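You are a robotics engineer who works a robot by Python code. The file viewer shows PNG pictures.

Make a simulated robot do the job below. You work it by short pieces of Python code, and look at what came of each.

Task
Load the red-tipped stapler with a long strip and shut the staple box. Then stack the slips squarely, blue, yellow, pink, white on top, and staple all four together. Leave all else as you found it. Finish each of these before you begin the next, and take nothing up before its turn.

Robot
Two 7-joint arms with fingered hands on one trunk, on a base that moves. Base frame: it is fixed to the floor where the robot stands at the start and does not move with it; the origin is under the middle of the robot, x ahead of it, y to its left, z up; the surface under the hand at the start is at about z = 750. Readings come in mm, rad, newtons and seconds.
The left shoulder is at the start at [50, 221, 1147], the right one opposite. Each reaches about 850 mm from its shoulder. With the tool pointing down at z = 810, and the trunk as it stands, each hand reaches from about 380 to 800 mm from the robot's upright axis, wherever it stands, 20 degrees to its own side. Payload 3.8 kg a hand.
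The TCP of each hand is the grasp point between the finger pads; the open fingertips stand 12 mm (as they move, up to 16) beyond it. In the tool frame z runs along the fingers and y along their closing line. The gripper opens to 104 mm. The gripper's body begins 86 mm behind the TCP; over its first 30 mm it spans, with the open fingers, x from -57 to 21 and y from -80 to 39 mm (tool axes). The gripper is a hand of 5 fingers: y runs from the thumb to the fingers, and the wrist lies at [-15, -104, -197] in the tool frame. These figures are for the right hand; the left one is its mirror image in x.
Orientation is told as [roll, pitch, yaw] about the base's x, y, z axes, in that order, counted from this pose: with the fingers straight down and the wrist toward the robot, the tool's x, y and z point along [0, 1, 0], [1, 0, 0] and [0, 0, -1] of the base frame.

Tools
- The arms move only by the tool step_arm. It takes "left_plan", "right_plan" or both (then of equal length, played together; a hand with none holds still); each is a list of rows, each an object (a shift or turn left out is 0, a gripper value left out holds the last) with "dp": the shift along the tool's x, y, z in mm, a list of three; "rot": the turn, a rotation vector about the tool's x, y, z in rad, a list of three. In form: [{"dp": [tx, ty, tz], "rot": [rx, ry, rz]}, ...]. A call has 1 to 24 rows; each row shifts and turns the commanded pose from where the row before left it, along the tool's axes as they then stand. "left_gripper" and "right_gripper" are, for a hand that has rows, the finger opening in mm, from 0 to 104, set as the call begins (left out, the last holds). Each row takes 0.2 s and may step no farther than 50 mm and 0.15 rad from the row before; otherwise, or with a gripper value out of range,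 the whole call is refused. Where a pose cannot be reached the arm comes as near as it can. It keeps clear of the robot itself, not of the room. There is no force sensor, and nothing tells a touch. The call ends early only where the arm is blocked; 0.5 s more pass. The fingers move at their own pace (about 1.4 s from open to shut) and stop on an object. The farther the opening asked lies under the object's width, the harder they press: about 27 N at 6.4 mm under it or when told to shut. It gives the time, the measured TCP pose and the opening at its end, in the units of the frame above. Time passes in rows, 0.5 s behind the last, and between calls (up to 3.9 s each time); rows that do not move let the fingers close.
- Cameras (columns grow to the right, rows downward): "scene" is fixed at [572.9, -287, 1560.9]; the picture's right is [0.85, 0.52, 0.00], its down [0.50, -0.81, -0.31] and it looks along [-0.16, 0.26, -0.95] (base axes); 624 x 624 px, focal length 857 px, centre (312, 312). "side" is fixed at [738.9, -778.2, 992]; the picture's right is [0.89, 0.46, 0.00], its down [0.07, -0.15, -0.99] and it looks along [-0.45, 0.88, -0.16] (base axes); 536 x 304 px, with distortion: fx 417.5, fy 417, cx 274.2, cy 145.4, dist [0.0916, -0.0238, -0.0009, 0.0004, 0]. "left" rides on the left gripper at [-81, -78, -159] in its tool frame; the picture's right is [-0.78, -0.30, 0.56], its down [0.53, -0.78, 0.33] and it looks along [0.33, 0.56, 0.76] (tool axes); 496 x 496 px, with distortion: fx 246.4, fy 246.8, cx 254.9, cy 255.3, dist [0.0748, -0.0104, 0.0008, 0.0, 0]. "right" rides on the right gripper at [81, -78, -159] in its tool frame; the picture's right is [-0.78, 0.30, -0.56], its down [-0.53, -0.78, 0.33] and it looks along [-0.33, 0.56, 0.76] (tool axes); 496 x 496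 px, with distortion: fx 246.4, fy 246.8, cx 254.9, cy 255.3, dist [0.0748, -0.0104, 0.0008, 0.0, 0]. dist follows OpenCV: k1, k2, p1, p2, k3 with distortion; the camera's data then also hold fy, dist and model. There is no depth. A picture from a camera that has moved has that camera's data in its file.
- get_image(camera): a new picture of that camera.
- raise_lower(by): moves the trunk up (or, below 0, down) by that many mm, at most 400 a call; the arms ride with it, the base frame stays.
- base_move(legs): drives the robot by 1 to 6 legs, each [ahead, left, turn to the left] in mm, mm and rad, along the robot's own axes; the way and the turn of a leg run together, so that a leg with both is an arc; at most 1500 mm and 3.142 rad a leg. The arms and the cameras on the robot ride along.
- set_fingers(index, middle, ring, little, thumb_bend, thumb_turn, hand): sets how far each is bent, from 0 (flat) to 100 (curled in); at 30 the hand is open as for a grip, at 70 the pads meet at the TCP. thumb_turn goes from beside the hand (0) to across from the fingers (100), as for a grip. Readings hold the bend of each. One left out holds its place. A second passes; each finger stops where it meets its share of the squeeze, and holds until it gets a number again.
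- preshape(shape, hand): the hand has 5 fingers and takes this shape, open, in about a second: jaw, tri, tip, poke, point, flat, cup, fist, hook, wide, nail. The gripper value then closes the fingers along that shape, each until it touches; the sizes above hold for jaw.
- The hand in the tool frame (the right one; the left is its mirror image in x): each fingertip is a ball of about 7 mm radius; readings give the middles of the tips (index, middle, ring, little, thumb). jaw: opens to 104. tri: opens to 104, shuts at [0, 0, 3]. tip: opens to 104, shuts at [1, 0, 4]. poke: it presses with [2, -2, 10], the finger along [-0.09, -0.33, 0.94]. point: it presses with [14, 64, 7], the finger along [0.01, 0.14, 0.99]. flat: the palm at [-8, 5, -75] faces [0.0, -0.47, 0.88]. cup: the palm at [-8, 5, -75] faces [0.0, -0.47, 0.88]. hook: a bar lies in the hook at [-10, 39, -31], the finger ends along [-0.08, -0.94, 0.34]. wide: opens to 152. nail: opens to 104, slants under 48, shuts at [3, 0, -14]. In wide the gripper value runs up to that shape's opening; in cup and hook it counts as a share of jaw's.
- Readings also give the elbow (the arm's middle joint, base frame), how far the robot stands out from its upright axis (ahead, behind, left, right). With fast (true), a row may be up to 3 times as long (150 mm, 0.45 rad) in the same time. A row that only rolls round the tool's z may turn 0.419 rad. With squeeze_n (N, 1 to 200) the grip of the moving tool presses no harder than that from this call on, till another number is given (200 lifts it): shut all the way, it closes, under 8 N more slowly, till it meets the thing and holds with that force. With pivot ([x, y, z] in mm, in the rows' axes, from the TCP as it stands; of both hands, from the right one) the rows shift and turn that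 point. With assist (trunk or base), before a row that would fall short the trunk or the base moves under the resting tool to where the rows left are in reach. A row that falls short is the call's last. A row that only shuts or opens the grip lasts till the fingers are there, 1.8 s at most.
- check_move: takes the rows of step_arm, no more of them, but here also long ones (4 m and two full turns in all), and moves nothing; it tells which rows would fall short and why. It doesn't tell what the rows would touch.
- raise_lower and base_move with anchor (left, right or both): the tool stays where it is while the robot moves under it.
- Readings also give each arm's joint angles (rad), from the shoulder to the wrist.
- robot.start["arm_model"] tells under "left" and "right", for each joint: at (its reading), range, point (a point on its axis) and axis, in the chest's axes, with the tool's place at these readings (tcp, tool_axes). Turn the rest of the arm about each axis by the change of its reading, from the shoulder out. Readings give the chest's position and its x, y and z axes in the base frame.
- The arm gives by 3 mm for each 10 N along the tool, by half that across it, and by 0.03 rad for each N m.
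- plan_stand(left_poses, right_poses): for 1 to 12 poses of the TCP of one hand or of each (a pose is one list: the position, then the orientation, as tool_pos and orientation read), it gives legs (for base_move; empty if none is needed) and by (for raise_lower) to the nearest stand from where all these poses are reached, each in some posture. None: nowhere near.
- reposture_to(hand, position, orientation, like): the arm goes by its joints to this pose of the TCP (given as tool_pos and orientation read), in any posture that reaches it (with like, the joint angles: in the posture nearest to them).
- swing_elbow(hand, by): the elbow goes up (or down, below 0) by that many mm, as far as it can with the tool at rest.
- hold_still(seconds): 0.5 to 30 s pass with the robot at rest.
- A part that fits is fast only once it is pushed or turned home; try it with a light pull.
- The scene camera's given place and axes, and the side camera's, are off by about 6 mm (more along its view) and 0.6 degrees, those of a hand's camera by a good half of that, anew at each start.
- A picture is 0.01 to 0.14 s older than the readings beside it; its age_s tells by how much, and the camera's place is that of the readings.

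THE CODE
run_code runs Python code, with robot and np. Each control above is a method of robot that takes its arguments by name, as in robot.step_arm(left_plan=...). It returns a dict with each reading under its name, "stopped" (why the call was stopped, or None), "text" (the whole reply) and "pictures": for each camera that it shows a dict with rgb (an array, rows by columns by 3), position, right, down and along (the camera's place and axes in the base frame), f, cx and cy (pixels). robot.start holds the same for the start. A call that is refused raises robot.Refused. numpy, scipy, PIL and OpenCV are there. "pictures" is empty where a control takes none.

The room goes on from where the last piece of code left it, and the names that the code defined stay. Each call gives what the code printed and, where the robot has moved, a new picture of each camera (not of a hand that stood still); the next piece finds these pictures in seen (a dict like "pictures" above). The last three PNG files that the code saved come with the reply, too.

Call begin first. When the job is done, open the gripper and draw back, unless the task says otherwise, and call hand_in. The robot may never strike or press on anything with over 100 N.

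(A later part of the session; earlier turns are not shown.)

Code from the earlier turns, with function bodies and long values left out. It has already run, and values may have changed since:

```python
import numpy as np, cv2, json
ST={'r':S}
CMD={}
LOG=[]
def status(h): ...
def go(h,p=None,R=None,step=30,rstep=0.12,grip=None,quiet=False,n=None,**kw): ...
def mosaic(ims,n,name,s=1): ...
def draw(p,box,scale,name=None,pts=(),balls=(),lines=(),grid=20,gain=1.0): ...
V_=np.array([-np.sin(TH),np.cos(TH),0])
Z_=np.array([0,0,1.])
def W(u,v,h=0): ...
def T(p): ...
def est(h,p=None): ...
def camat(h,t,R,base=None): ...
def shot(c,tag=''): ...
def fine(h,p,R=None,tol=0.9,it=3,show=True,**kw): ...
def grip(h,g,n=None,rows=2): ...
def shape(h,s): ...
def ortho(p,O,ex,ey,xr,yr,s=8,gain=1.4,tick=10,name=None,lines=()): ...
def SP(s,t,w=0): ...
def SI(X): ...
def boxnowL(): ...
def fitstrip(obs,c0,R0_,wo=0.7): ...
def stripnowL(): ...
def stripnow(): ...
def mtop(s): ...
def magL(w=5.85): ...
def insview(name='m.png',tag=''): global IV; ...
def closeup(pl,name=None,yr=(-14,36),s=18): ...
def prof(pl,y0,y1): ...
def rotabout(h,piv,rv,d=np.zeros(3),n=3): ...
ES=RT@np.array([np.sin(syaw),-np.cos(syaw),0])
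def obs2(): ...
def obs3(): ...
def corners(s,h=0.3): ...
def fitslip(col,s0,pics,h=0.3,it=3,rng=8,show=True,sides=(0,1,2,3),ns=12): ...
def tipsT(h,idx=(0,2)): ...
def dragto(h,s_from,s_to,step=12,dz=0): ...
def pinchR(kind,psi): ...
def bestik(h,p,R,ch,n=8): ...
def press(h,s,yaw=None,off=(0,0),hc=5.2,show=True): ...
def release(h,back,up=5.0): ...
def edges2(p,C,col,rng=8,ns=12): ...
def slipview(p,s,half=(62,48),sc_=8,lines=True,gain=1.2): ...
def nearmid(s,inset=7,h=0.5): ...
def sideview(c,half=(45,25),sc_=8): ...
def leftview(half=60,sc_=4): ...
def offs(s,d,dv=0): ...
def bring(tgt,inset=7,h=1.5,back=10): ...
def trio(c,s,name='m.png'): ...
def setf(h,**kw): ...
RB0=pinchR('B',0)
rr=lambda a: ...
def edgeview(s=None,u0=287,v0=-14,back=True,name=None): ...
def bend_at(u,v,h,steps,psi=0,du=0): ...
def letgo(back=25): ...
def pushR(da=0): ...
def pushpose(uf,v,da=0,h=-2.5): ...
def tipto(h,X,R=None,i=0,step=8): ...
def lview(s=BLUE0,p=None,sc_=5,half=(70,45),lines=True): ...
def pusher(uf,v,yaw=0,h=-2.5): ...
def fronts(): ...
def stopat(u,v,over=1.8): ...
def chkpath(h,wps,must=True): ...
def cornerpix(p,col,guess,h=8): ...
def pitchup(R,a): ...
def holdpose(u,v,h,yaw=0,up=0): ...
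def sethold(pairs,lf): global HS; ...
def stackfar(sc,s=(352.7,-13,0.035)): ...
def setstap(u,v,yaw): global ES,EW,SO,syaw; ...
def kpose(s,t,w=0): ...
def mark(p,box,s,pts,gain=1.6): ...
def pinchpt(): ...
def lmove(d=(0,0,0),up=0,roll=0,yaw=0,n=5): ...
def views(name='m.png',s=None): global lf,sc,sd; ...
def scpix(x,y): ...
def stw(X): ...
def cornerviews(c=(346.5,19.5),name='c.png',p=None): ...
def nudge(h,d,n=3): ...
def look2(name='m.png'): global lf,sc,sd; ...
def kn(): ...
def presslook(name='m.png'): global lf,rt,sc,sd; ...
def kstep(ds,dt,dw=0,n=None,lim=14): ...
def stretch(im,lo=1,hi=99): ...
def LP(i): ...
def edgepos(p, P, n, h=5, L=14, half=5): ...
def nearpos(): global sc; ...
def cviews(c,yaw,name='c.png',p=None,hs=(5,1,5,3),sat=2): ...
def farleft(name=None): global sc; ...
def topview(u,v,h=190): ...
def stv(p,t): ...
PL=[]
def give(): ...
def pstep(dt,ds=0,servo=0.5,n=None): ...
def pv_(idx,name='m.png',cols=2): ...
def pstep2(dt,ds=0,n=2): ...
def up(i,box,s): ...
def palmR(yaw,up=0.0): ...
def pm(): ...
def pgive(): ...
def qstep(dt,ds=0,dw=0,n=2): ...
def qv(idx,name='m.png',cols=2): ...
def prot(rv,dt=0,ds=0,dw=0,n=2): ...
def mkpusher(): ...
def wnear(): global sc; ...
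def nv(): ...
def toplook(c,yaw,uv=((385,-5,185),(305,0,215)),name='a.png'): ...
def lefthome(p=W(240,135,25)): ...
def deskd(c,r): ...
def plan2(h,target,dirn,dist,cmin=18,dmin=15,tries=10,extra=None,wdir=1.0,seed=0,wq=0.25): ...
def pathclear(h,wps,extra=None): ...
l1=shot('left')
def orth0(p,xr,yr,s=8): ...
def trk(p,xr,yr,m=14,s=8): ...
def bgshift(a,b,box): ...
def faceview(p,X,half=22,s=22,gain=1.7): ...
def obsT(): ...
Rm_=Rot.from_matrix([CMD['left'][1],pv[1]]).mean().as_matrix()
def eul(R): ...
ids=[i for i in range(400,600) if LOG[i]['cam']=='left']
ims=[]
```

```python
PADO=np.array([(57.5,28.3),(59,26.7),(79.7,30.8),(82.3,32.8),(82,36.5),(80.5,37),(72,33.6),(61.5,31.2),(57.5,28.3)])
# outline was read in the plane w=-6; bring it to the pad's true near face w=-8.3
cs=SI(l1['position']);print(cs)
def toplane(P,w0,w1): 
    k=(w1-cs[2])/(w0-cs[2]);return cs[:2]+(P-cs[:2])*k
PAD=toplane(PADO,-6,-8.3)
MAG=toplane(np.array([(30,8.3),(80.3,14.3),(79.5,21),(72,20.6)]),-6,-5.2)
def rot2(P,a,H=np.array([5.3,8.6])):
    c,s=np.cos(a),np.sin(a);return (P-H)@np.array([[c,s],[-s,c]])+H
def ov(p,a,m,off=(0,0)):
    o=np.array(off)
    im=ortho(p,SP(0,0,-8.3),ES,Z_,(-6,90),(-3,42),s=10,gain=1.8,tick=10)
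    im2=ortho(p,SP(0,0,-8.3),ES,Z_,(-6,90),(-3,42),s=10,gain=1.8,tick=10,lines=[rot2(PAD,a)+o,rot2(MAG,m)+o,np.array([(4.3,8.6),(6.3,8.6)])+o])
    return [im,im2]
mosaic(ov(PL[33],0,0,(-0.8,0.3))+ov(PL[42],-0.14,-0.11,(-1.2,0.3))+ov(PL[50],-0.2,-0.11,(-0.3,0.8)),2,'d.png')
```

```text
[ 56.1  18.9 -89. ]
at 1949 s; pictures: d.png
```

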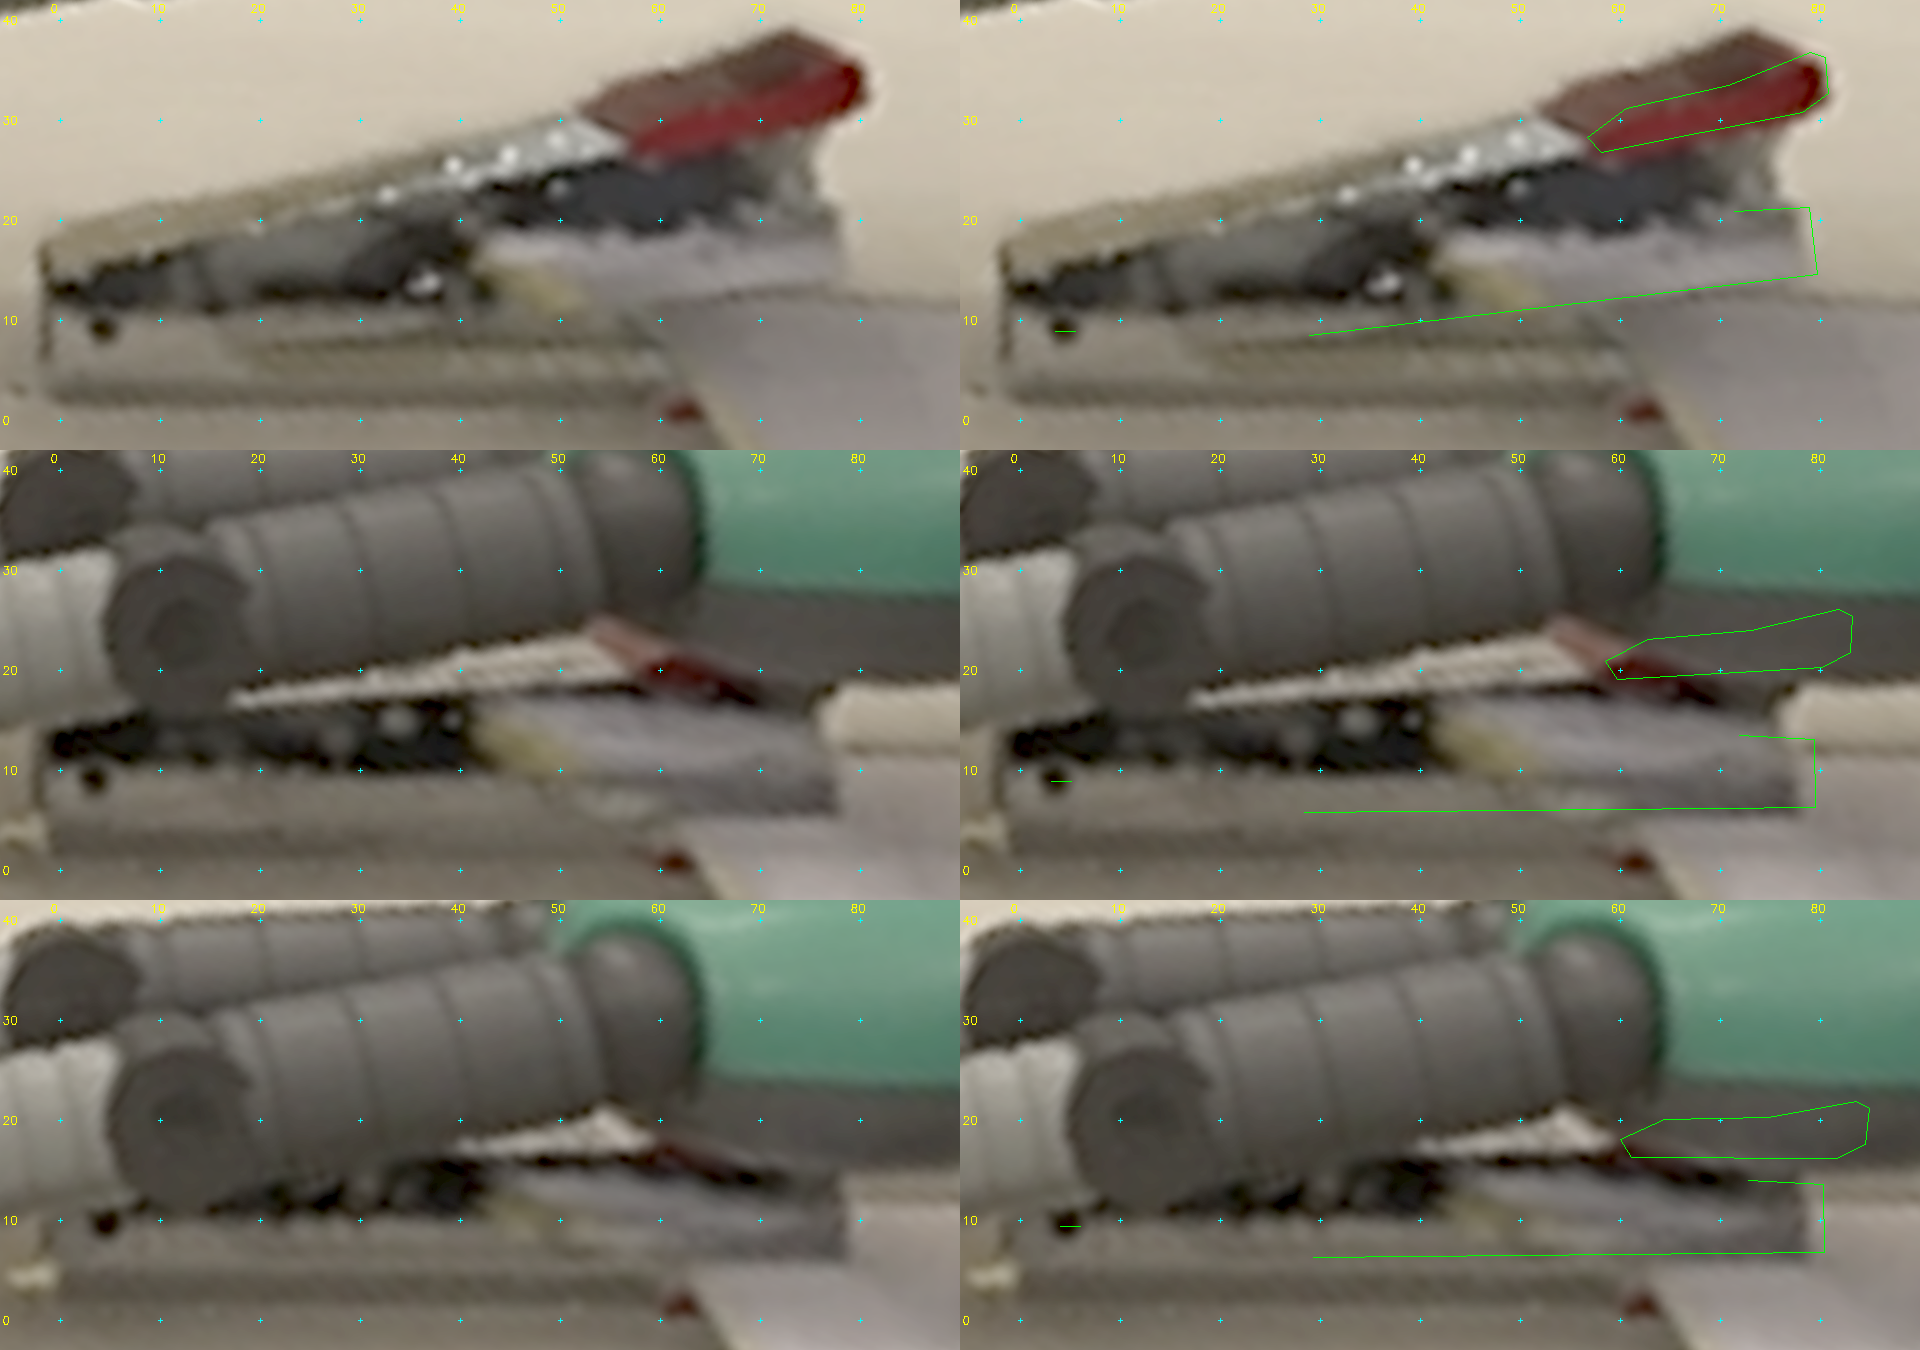

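```python
def orthoS(p,O,xr,yr,s=10): return ortho(p,O,ES,Z_,xr,yr,s=s,gain=1.0,tick=100000).astype(float)
def pin(p,s0=4.3,t0=9.2,R_=3.0):
    im=orthoS(p,SP(0,0,-8.3),(s0-8,s0+8),(t0-8,t0+8)).mean(2)
    g=cv2.GaussianBlur(im,(0,0),6)-cv2.GaussianBlur(im,(0,0),16)
    k=int(R_*10);sub=g[80-12:80+k,80-k:80+k];j,i=np.unravel_index(sub.argmin(),sub.shape)
    return np.array([s0+(i-k)/10,t0-(j-12)/10])
ims=[]
for k in list(range(39,57)):
    p=PL[k];pp=pin(p)
    im=orthoS(p,SP(0,0,-8.3),(pp[0]+40,pp[0]+50),(pp[1]+3,pp[1]+19)).mean(2)[:,25:].mean(1)[::-1]
    g=np.gradient(cv2.GaussianBlur(im[:,None],(0,0),4).ravel());g[:20]=0;g[-15:]=0;j=g.argmax();w=np.clip(g[j-10:j+11],0,None);e=3+(np.arange(j-10,j+11)*w).sum()/w.sum()/10
    rp=[LOG[i] for i in range(p['id']+1,p['id']+4) if LOG[i]['cam']=='right'][0];t,R=est('right',rp)
    print(k,'pin',pp.round(1),'edge',round(e,2),'angle',round((e-5.5)/46.2,3),'give',round((t-rp['cmd'][0])[2],1))
mosaic([ortho(PL[i],SP(0,0,-8.3),ES,Z_,(-20,90),(-3,42),s=8,gain=1.8,tick=10) for i in(14,18,22,26,29,32)],2,'d.png')
```

```text
39 pin [4.7 8.8] edge 13.23 angle 0.167 give -0.5
40 pin [4.6 8.7] edge 11.22 angle 0.124 give 1.1
41 pin [3.6 8.4] edge 10.38 angle 0.106 give 2.2
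42 pin [3.4 8.8] edge 9.97 angle 0.097 give 4.2
43 pin [3.9 9. ] edge 9.78 angle 0.093 give 6.4
44 pin [4.  9.6] edge 9.15 angle 0.079 give 8.9
45 pin [4.5 9.5] edge 8.71 angle 0.07 give 11.6
46 pin [4.5 9.1] edge 8.19 angle 0.058 give 12.4
47 pin [4.3 8.9] edge 8.04 angle 0.055 give 15.0
48 pin [4.  9.5] edge 7.42 angle 0.042 give 17.3
49 pin [4.  9.8] edge 7.18 angle 0.036 give 19.3
50 pin [4.5 9.6] edge 7.25 angle 0.038 give 20.5
51 pin [ 4.2 10. ] edge 7.26 angle 0.038 give 20.5
52 pin [ 3.  10.2] edge 7.75 angle 0.049 give 14.4
53 pin [3.6 8.9] edge 9.09 angle 0.078 give 10.1
54 pin [3.7 8.7] edge 9.55 angle 0.088 give 5.3
55 pin [4.1 9.9] edge 10.25 angle 0.103 give 1.9
56 pin [3.9 9.5] edge 13.06 angle 0.164 give -0.1
at 1949 s; pictures: d.png
```

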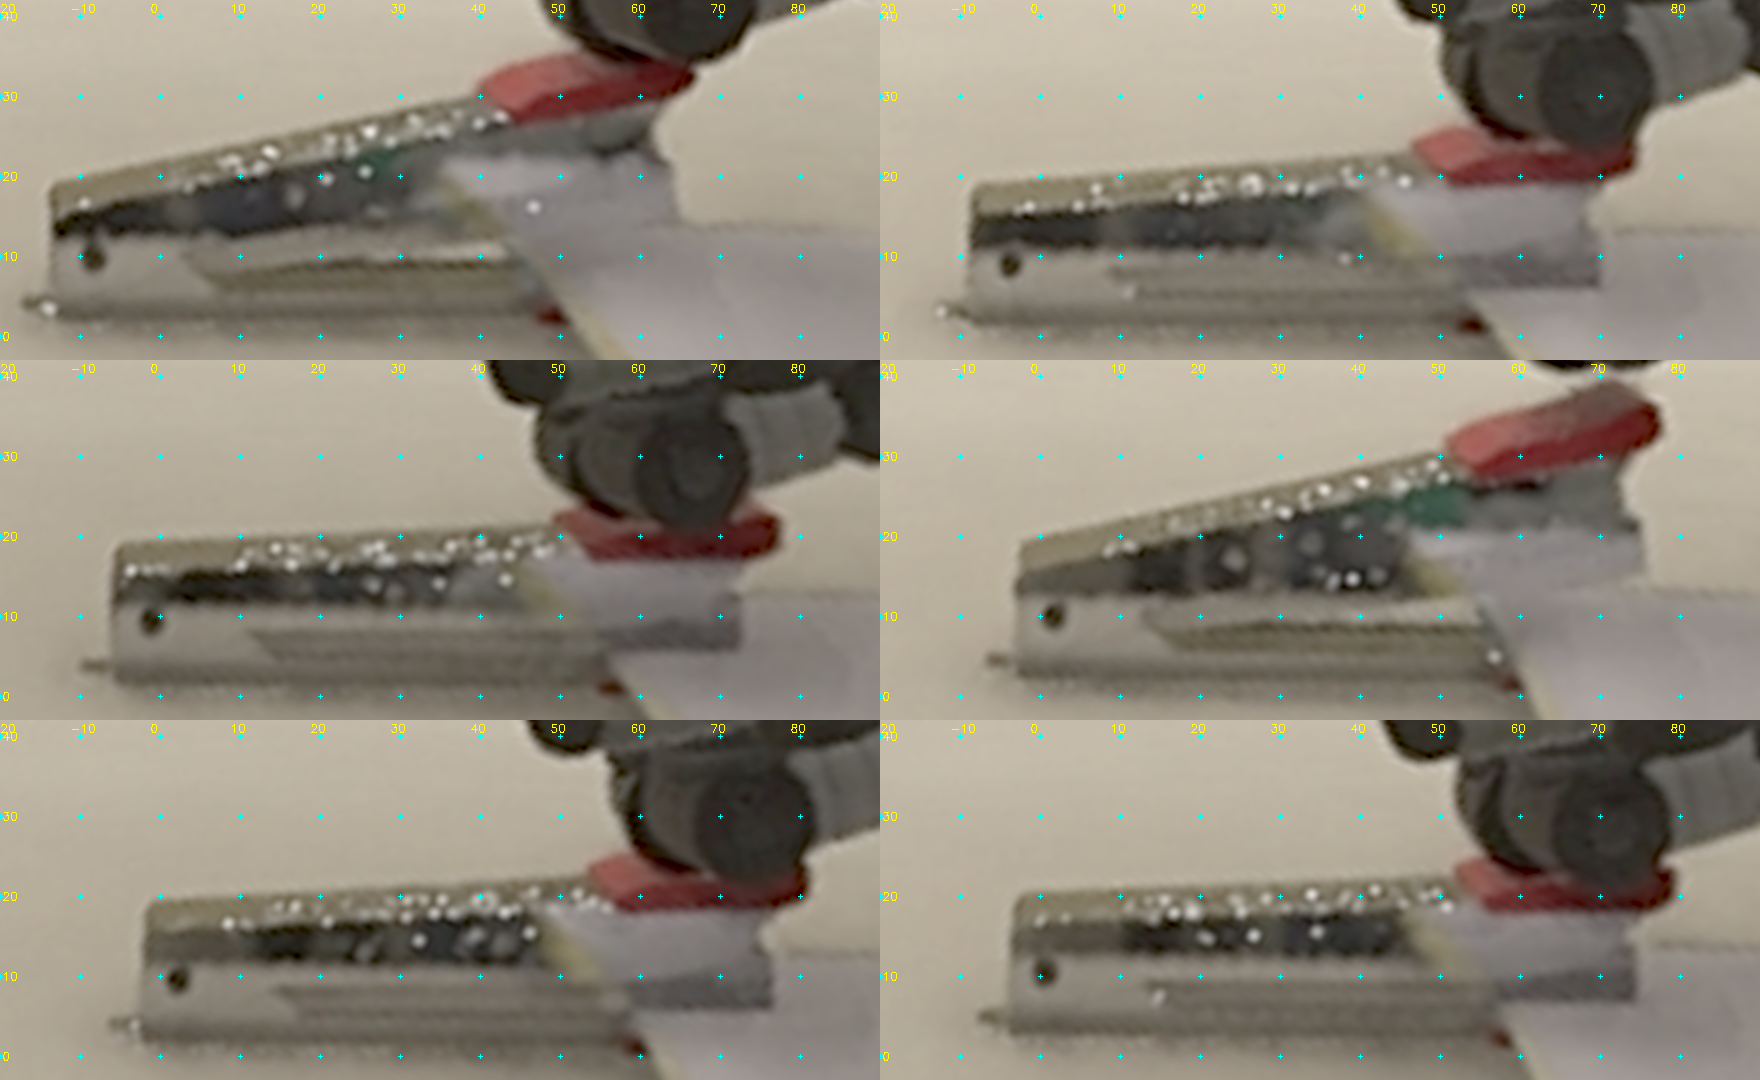

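```python
ids=[i for i in range(1372,1432) if LOG[i]['cam']=='left'];print(ids,[T(LOG[i]['cmd'][0]).round().tolist() for i in ids[:3]])
ims=[]
for i in ids:
    p=LOG[i];t,R=est('left',p);q=camat('left',t,R,p)
    rp=[LOG[j] for j in range(i+1,i+5) if LOG[j]['cam']=='right'];g=(est('right',rp[0])[0]-rp[0]['cmd'][0])[2] if rp else 0
    im=ortho(q,SP(0,0,-8.3),ES,Z_,(-45,85),(-4,42),s=5,gain=1.8,tick=20);cv2.putText(im,'%d give %.1f'%(i,g),(200,30),0,0.6,(0,0,255),2);ims.append(im)
mosaic(ims,3,'d.png')
```

```text
[1372, 1377, 1385, 1392, 1400, 1412, 1419, 1429] [[281.0, 36.0, 5.0], [262.0, 40.0, 4.0], [262.0, 40.0, 4.0]]
at 1949 s; pictures: d.png
```

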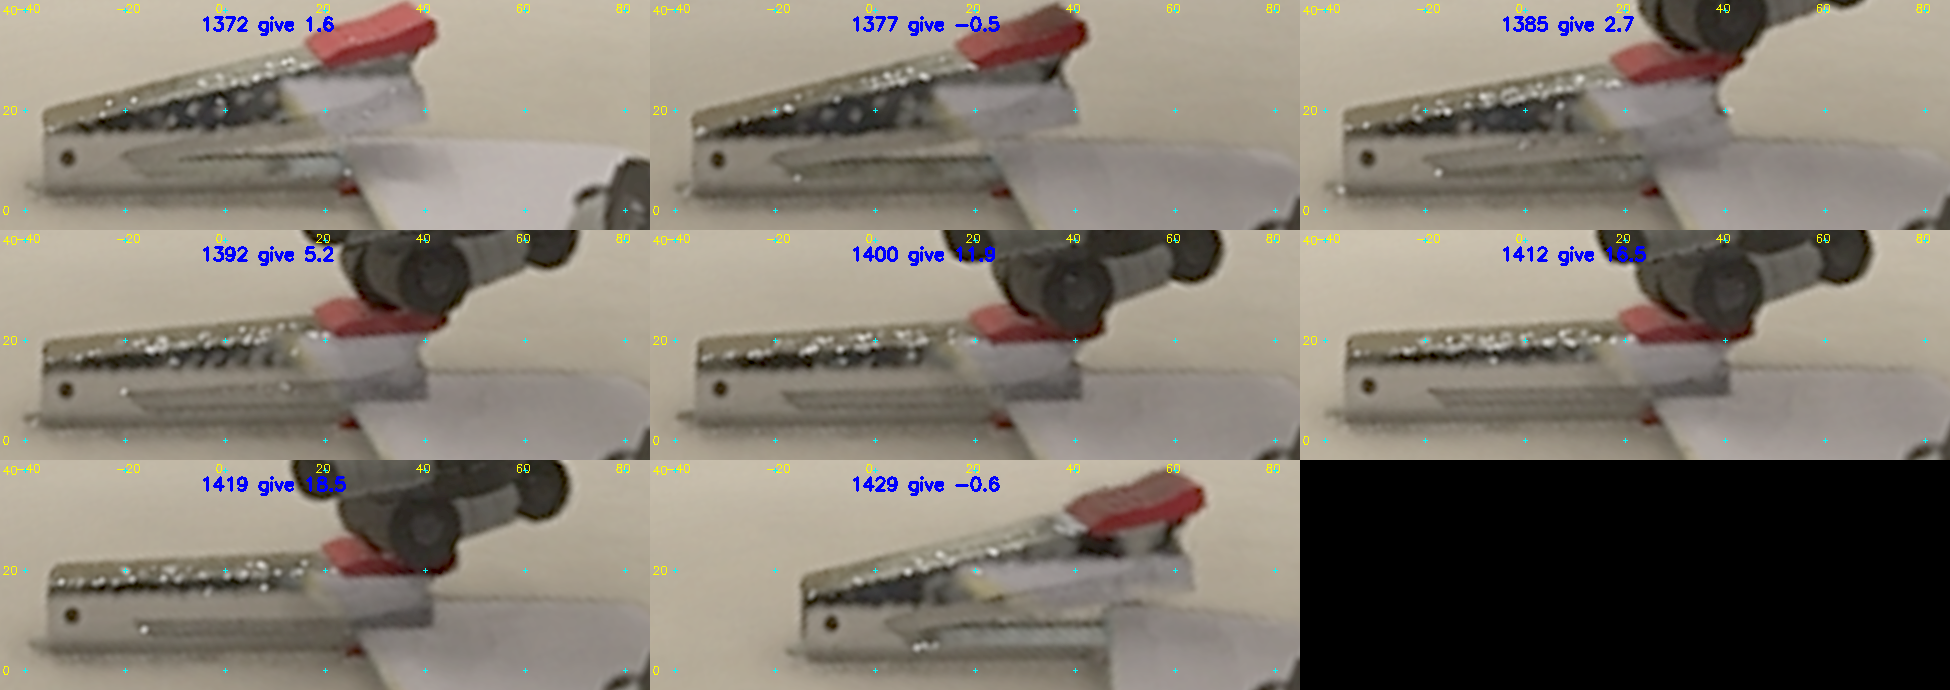

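```python
wps=[(W(480,110,160),Rm_),(W(330,100,130),RB0),(W(250,60,40),RB0)]
pathclear('left',wps);chkpath('left',wps)
for p_,R_ in wps: go('left',p_,R_,quiet=True,step=25)
status('left')
go('left',W(235,20,-70),quiet=True,step=20)
lu=shot('left')
ortho(lu,W(325,0,0),-V_,Z_,(-150,150),(-130,50),s=5,gain=1.8,tick=20,name='d.png')
ortho(l1,W(325,0,0),-V_,Z_,(-30,90),(-50,20),s=10,gain=1.8,tick=10,name='e.png');None
```

```text
leg ikerr 0.0 margin 0.63 other 320 desk 100 obs 97 [ 0.68  0.78 -0.7   1.82  0.69 -0.52 -1.13]
 leg ikerr 0.0 margin 0.20 other 276 desk 86 obs 69 [ 0.83  0.94 -1.28  2.31  0.   -1.34 -1.75]
 leg ikerr 0.0 margin 0.20 other 286 desk 70 obs 73 [ 0.52  0.8  -1.38  2.23 -0.41 -1.37 -1.64]
12 every row is in reach
left t 1955.3 pos [256.2 -39.8 788.1] ori [ 1.801  1.566 -1.733] err [ 2.3    0.631 -1.4  ] [-0.005  0.001  0.001] gap 20.5 q [ 0.7   0.82 -1.56  2.23 -0.36 -1.4  -1.52] stop None
at 1957 s; pictures: scene, left, side, d.png, e.png
```

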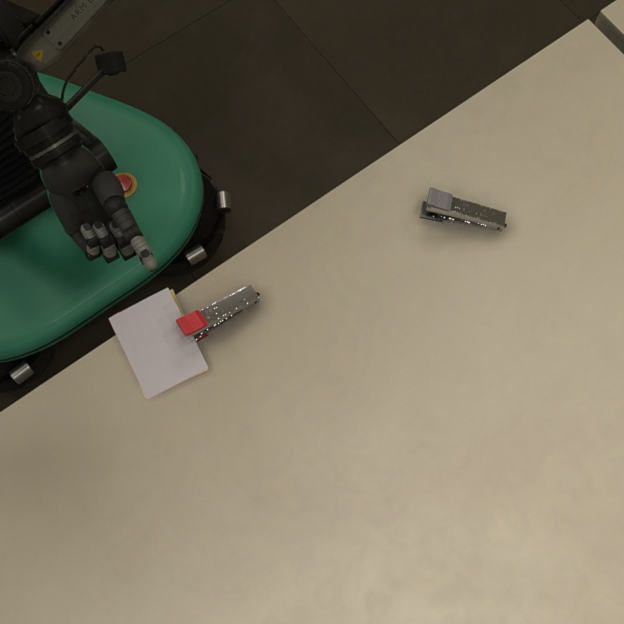

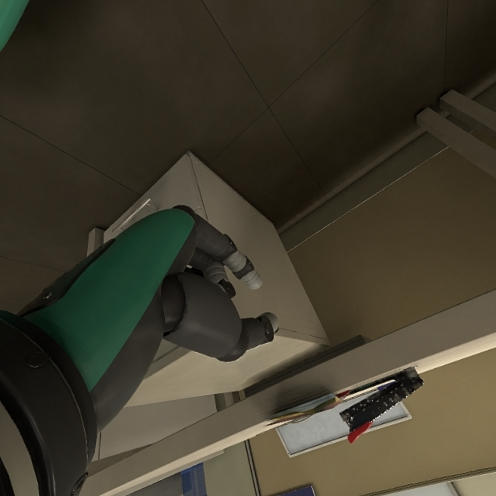

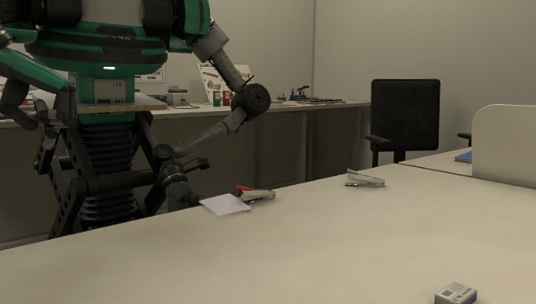

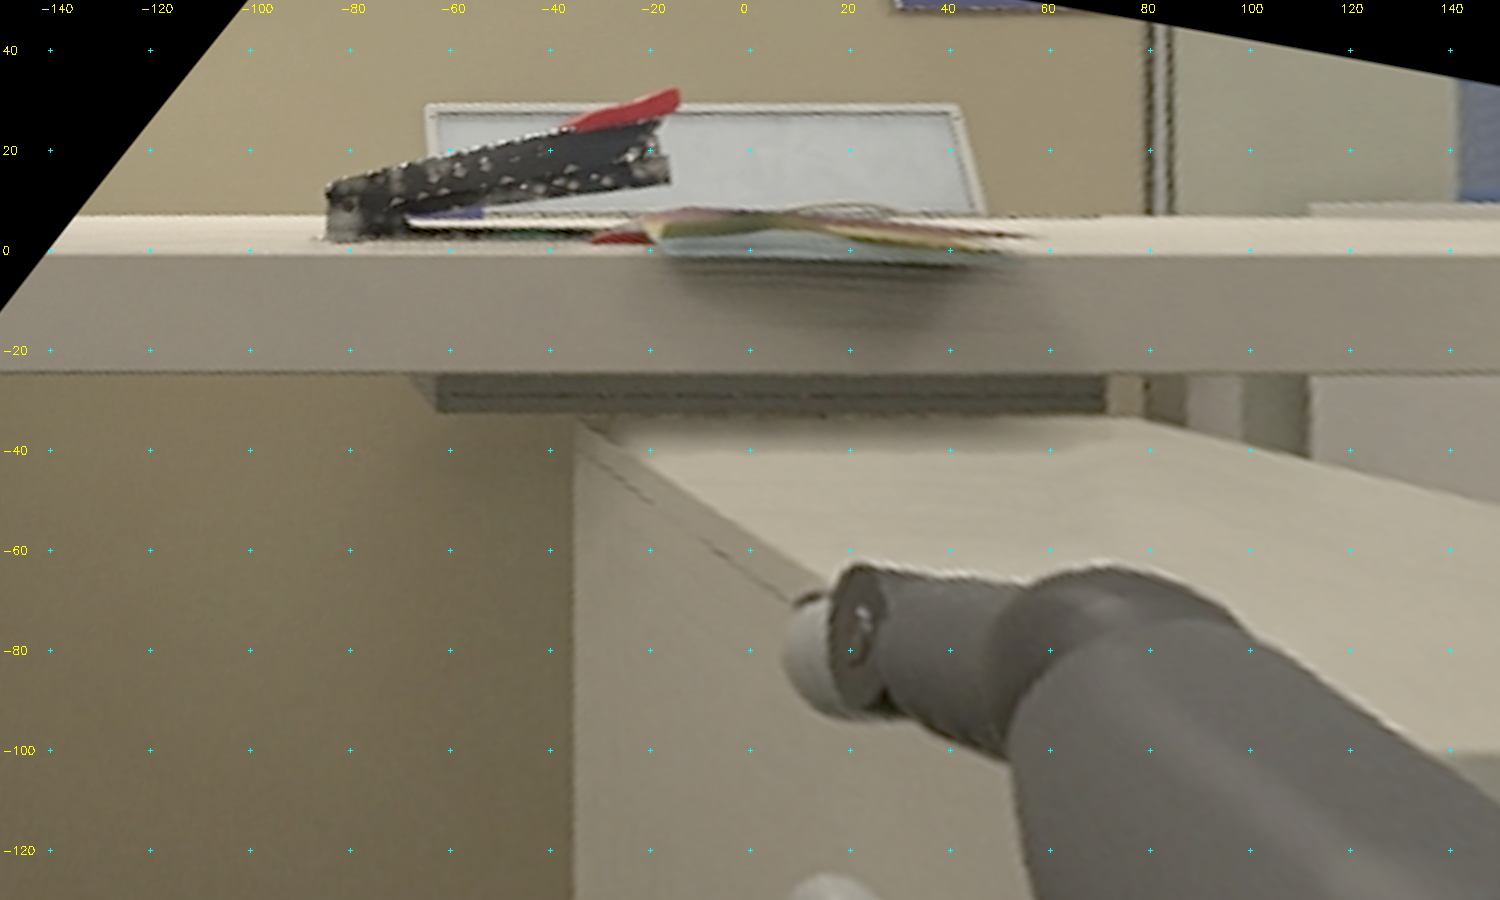

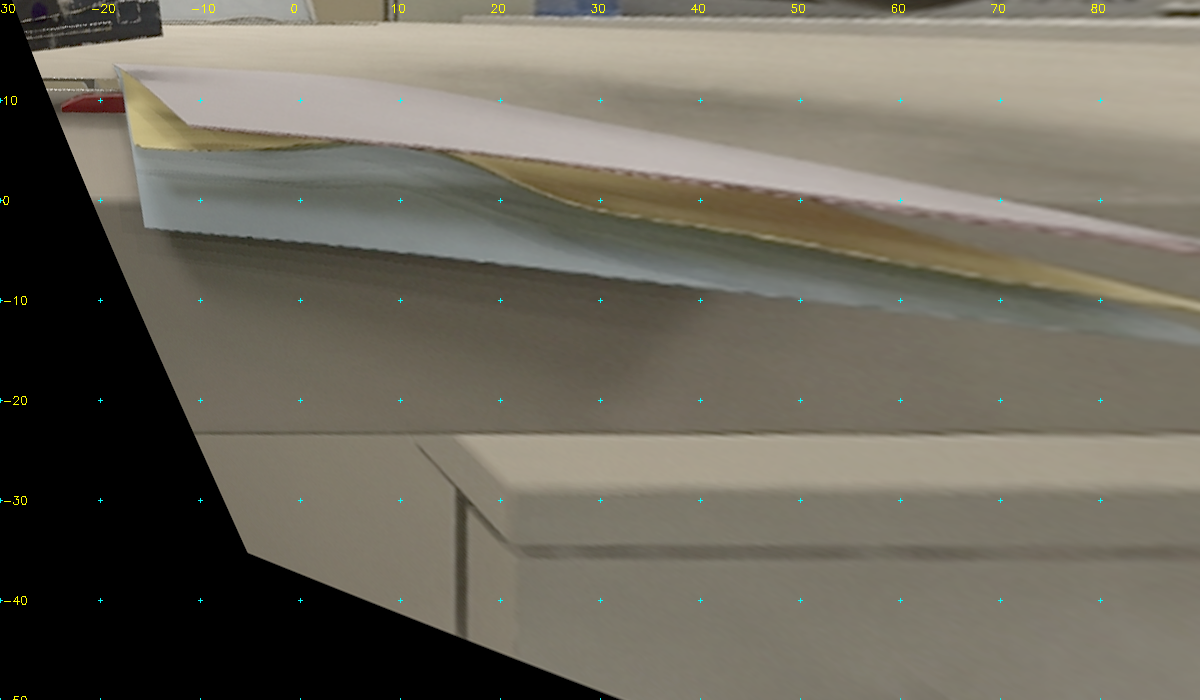

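```python
go('left',W(240,11,0),quiet=True,step=20)
grip('left',60,30,rows=4);shape('left','jaw');grip('left',100,30,rows=6)
tp=np.array(ST['r']['left_fingertips']);print(tp)
X=SP(70,0,0);Xt=T(X);print(Xt)
fine('left',W(300,Xt[1]+tp[4][0]*1,0),RB0,step=15)
fine('left',W(Xt[0]-3,Xt[1]+tp[4][0]*1,0),RB0,step=10)
t_,p=tipsT('left',(0,1,2,3,4));print(t_)
CAL=[p]
def cv_(ps,name='d.png'): mosaic([ortho(p,SP(0,0,-8.3),ES,Z_,(-8,100),(-6,50),s=8,gain=1.8,tick=10) for p in ps],2,name)
cv_(CAL)
```

```text
left gap 60.6 tips [[-0.3, 37.0, 3.5], [7.8, -3.2, -47.6], [24.4, -7.2, -55.8], [37.2, -8.3, -61.5], [0.1, -38.6, 3.7]] bend [46.0, 93.0, 95.0, 96.0, 48.0, 100.0]
left gap 97.9 tips [[-5.8, 54.5, 3.9], [10.8, 58.4, 3.7], [27.5, 57.5, -0.5], [43.2, 54.8, -17.5], [0.6, -57.8, 2.5]] bend [33.0, 31.0, 31.0, 32.0, 33.0, 96.0]
[[ -5.8  54.5   3.9]
 [ 10.8  58.4   3.7]
 [ 27.5  57.5  -0.5]
 [ 43.2  54.8 -17.5]
 [  0.6 -57.8   2.5]]
[369.661  10.862   0.   ]
left at [301.353  12.436   0.591] err [1.353 0.974 0.591] 0.005 k 3 gap 97.5 q [ 0.72  0.58 -1.52  1.93 -0.32 -1.34 -1.55]
left at [366.598  11.805   0.194] err [-0.063  0.344  0.194] 0.006 k 2 gap 97.5 q [ 0.82  0.52 -1.47  1.76 -0.2  -1.22 -1.6 ]
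[[370.2  17.6 -54.3]
 [370.1   0.4 -56.8]
 [365.8 -15.7 -57.3]
 [348.9 -31.4 -54.5]
 [369.4  11.2  58. ]]
at 1969 s; pictures: scene, left, side, d.png
```

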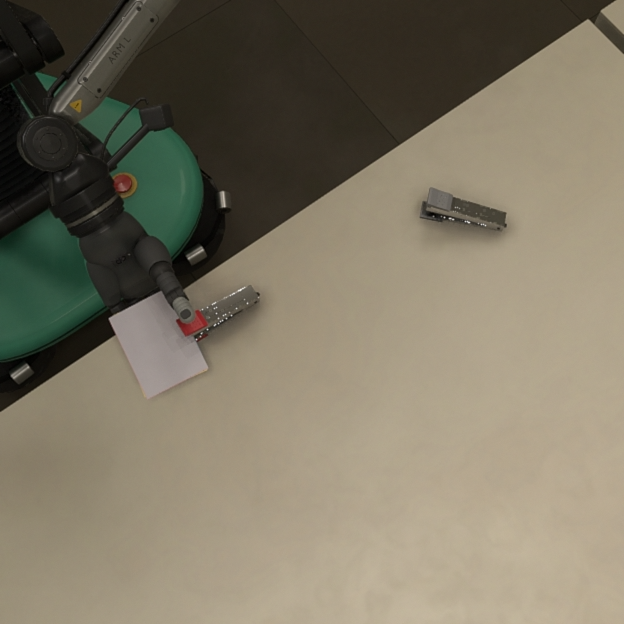

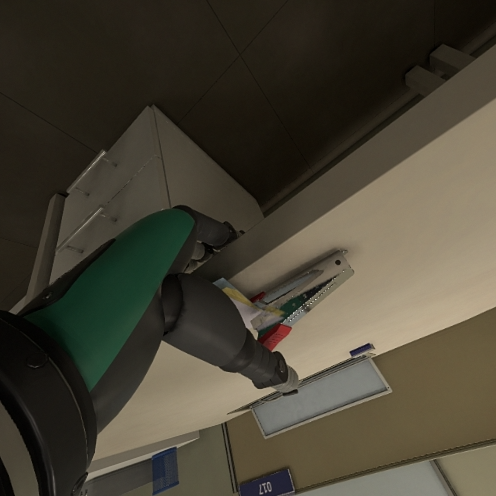

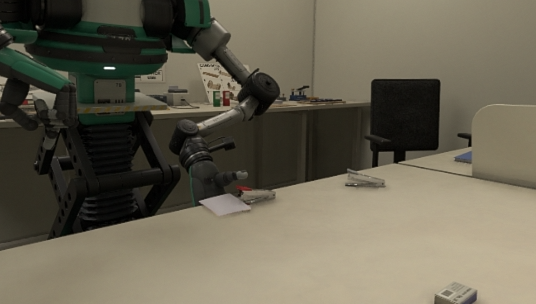

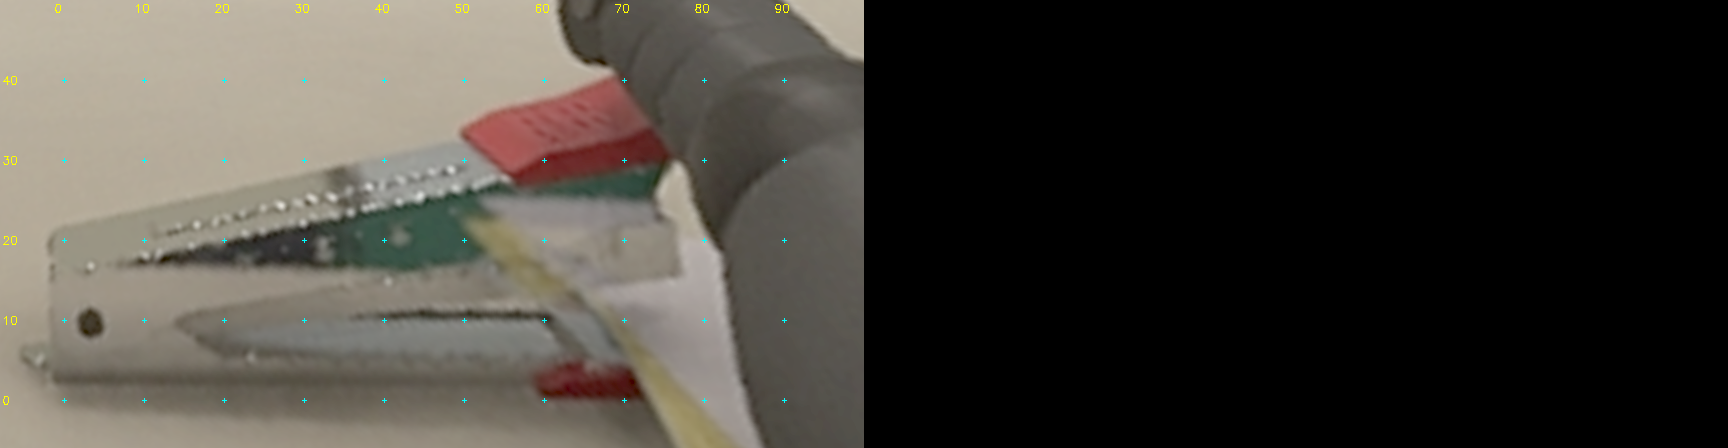

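```python
grip('left',72,5,rows=4)
for n_,g_ in((5,56),(5,30)):
    grip('left',g_,n_,rows=8);t_,p=tipsT('left',(0,1,4));CAL.append(p);print(n_,t_.tolist(),(p['est'][0]-CMD['left'][0]).round(1))
cv_(CAL)
```

```text
left gap 74.1 tips [[-6.2, 42.9, 3.5], [10.9, 42.9, 4.2], [27.9, 44.1, -0.2], [41.4, 43.7, -13.2], [-0.7, -43.8, 2.7]] bend [42.0, 42.0, 42.0, 43.0, 41.0, 99.0]
left gap 55.3 tips [[-6.4, 34.9, 4.1], [11.2, 35.3, 3.6], [27.8, 36.4, 1.7], [43.0, 38.9, -11.3], [0.6, -35.2, 2.9]] bend [49.0, 48.0, 48.0, 48.0, 49.0, 100.0]
5 [[371.6, 17.9, -33.9], [371.1, 0.3, -34.3], [370.6, 10.8, 36.2]] [ 0.9 -0.4  1. ]
left gap 46.4 tips [[-6.7, 30.2, 4.4], [10.8, 30.2, 3.4], [27.3, 29.0, 0.0], [43.0, 30.3, -11.6], [-0.5, -31.6, 2.8]] bend [52.0, 52.0, 53.0, 55.0, 52.0, 100.0]
5 [[372.3, 17.5, -30.8], [371.3, 0.0, -30.8], [370.9, 11.1, 31.0]] [ 1.  -1.2 -0.6]
at 1981 s; pictures: scene, left, side, d.png
```

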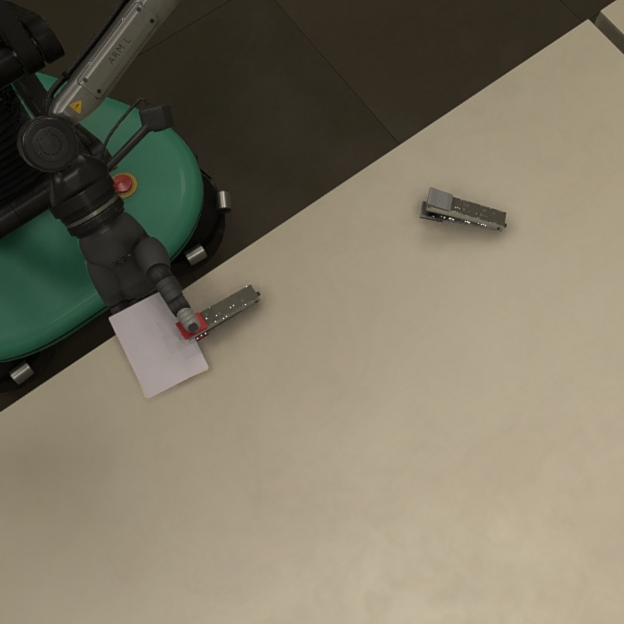

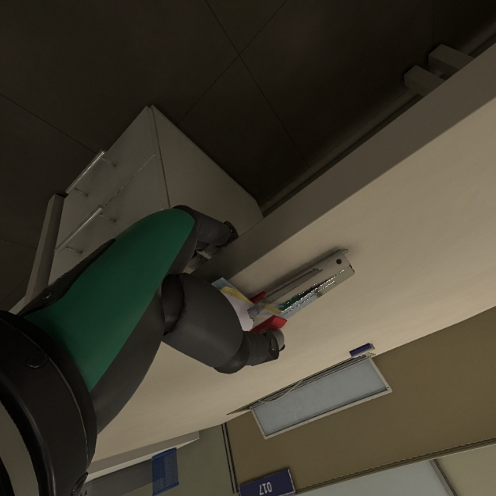

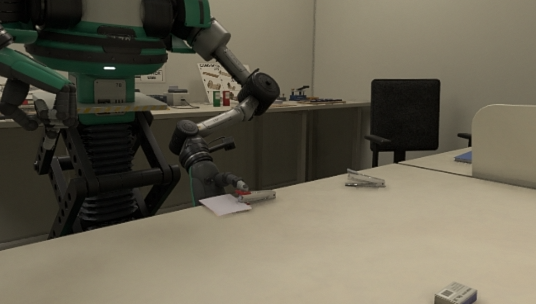

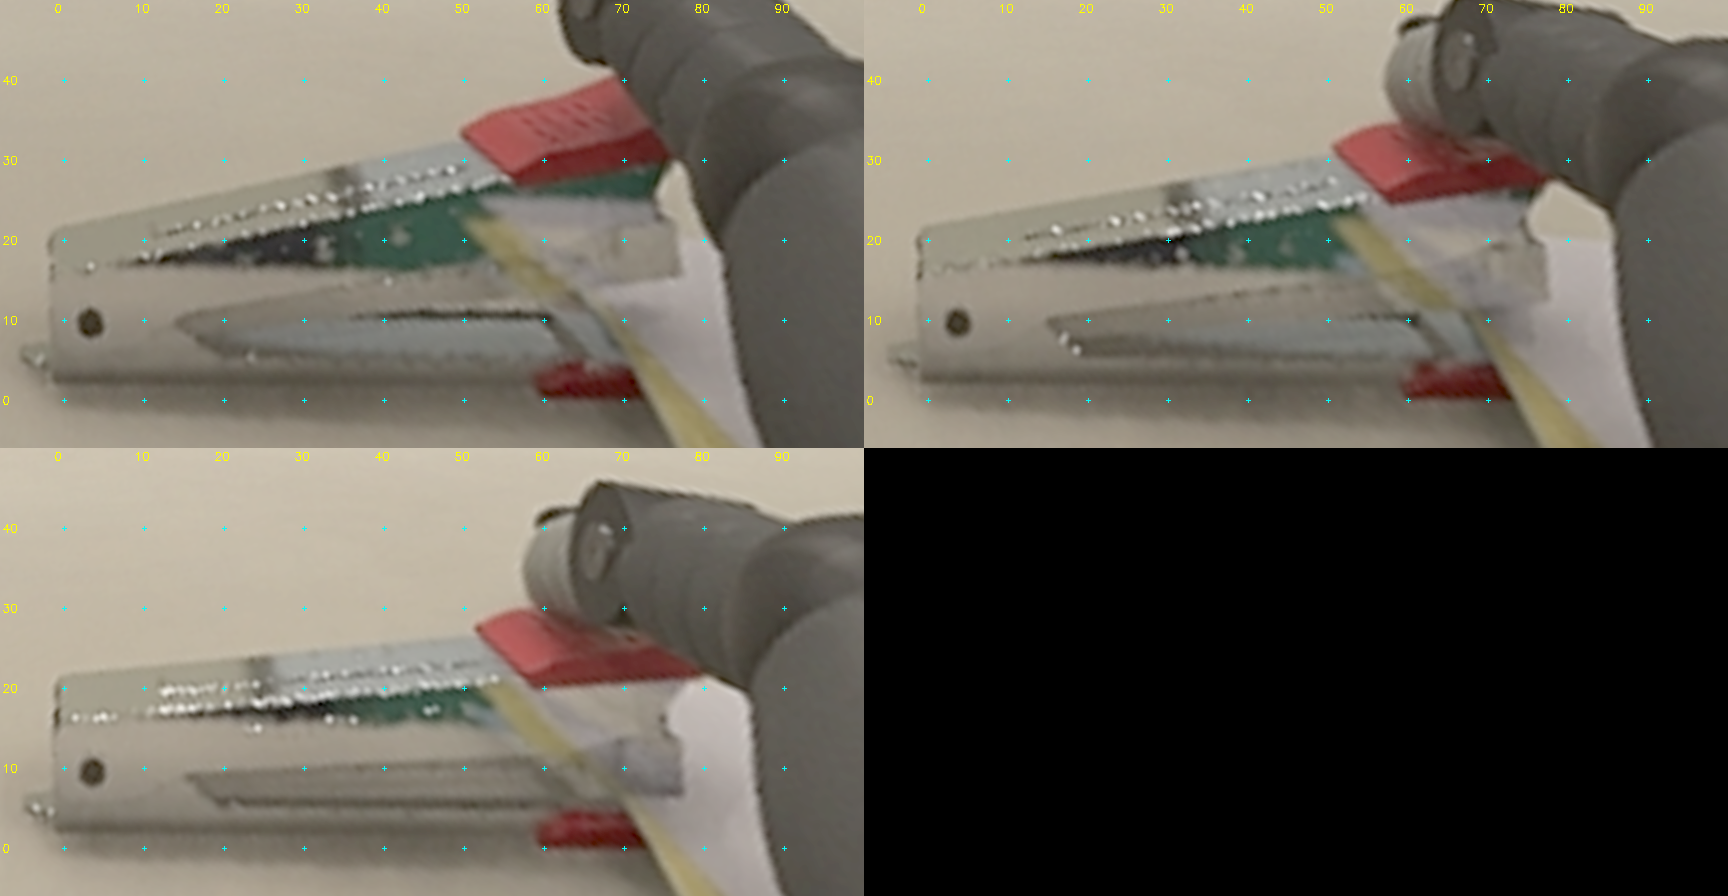

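```python
for n_,g_ in((10,20),(18,10),(200,0)):
    grip('left',g_,n_,rows=6);t_,p=tipsT('left',(0,1,4));CAL.append(p);print(n_,t_.tolist(),(p['est'][0]-CMD['left'][0]).round(1))
def feat(p,ref,xr,yr,m,s=12):
    A=ortho(ref,SP(0,0,-8.3),ES,Z_,xr,yr,s=s,gain=1,tick=100000).astype(np.float32)
    B=ortho(p,SP(0,0,-8.3),ES,Z_,(xr[0]-m,xr[1]+m),(yr[0]-m,yr[1]+m),s=s,gain=1,tick=100000).astype(np.float32)
    C=cv2.matchTemplate(B,A,cv2.TM_CCOEFF_NORMED);j,i=np.unravel_index(C.argmax(),C.shape);return np.array([i/s-m,m-j/s]).round(2),round(float(C.max()),2)
for p in CAL:
    a=feat(p,CAL[2],(1,7.5),(6,13),3);b=feat(p,CAL[2],(49.5,62),(18,28),9);c=feat(p,CAL[2],(71,80),(4.5,10),2.5)
    print('pin',a,'pad',b,'nose',c,'cover angle',round((b[0][1]-a[0][1])/52,4))
cv_(CAL[2:])
```

```text
left gap 43.3 tips [[-6.3, 29.1, 4.0], [11.2, 29.6, 3.9], [28.4, 30.2, 1.4], [42.7, 27.5, -11.8], [0.2, -29.8, 2.6]] bend [53.0, 53.0, 53.0, 56.0, 55.0, 100.0]
10 [[372.0, 17.3, -30.1], [372.0, -0.2, -30.6], [370.9, 10.5, 28.8]] [ 1.1 -1.1 -1. ]
left gap 40.9 tips [[-5.8, 28.8, 3.5], [10.4, 28.8, 3.9], [28.4, 30.2, 1.4], [42.7, 27.5, -11.8], [0.4, -29.2, 1.8]] bend [54.0, 54.0, 54.0, 56.0, 55.0, 100.0]
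18 [[371.6, 17.2, -29.4], [372.0, 1.0, -29.6], [370.1, 10.6, 28.5]] [ 1.3 -0.8 -0.7]
left gap 37.2 tips [[-5.8, 28.8, 3.5], [11.7, 28.6, 4.3], [28.0, 28.1, -0.3], [42.7, 27.5, -11.8], [0.2, -26.7, 2.3]] bend [54.0, 54.0, 54.0, 56.0, 55.0, 100.0]
200 [[371.6, 17.5, -29.4], [372.4, 0.0, -29.4], [370.7, 11.0, 26.0]] [ 1.5 -0.6 -0.7]
pin (array([-0.25,  0.08]), 0.99) pad (array([-1.25,  5.92]), 0.77) nose (array([ 2.5 , -0.33]), 0.66) cover angle 0.1123
pin (array([0.17, 0.17]), 0.99) pad (array([-0.5,  4. ]), 0.85) nose (array([-1.75,  0.92]), 0.77) cover angle 0.0737
pin (array([0., 0.]), 1.0) pad (array([0., 0.]), 1.0) nose (array([0., 0.]), 1.0) cover angle 0.0
pin (array([-0.17,  0.  ]), 0.99) pad (array([ 0.  , -1.17]), 0.94) nose (array([-0.17, -0.25]), 0.99) cover angle -0.0225
pin (array([-0.83,  0.67]), 0.99) pad (array([-0.42, -1.25]), 0.91) nose (array([-1.  ,  0.42]), 0.98) cover angle -0.0369
pin (array([-1.17,  0.67]), 0.99) pad (array([-0.58, -2.25]), 0.91) nose (array([-1.25,  0.42]), 0.98) cover angle -0.0562
at 2002 s; pictures: scene, left, side, d.png
```

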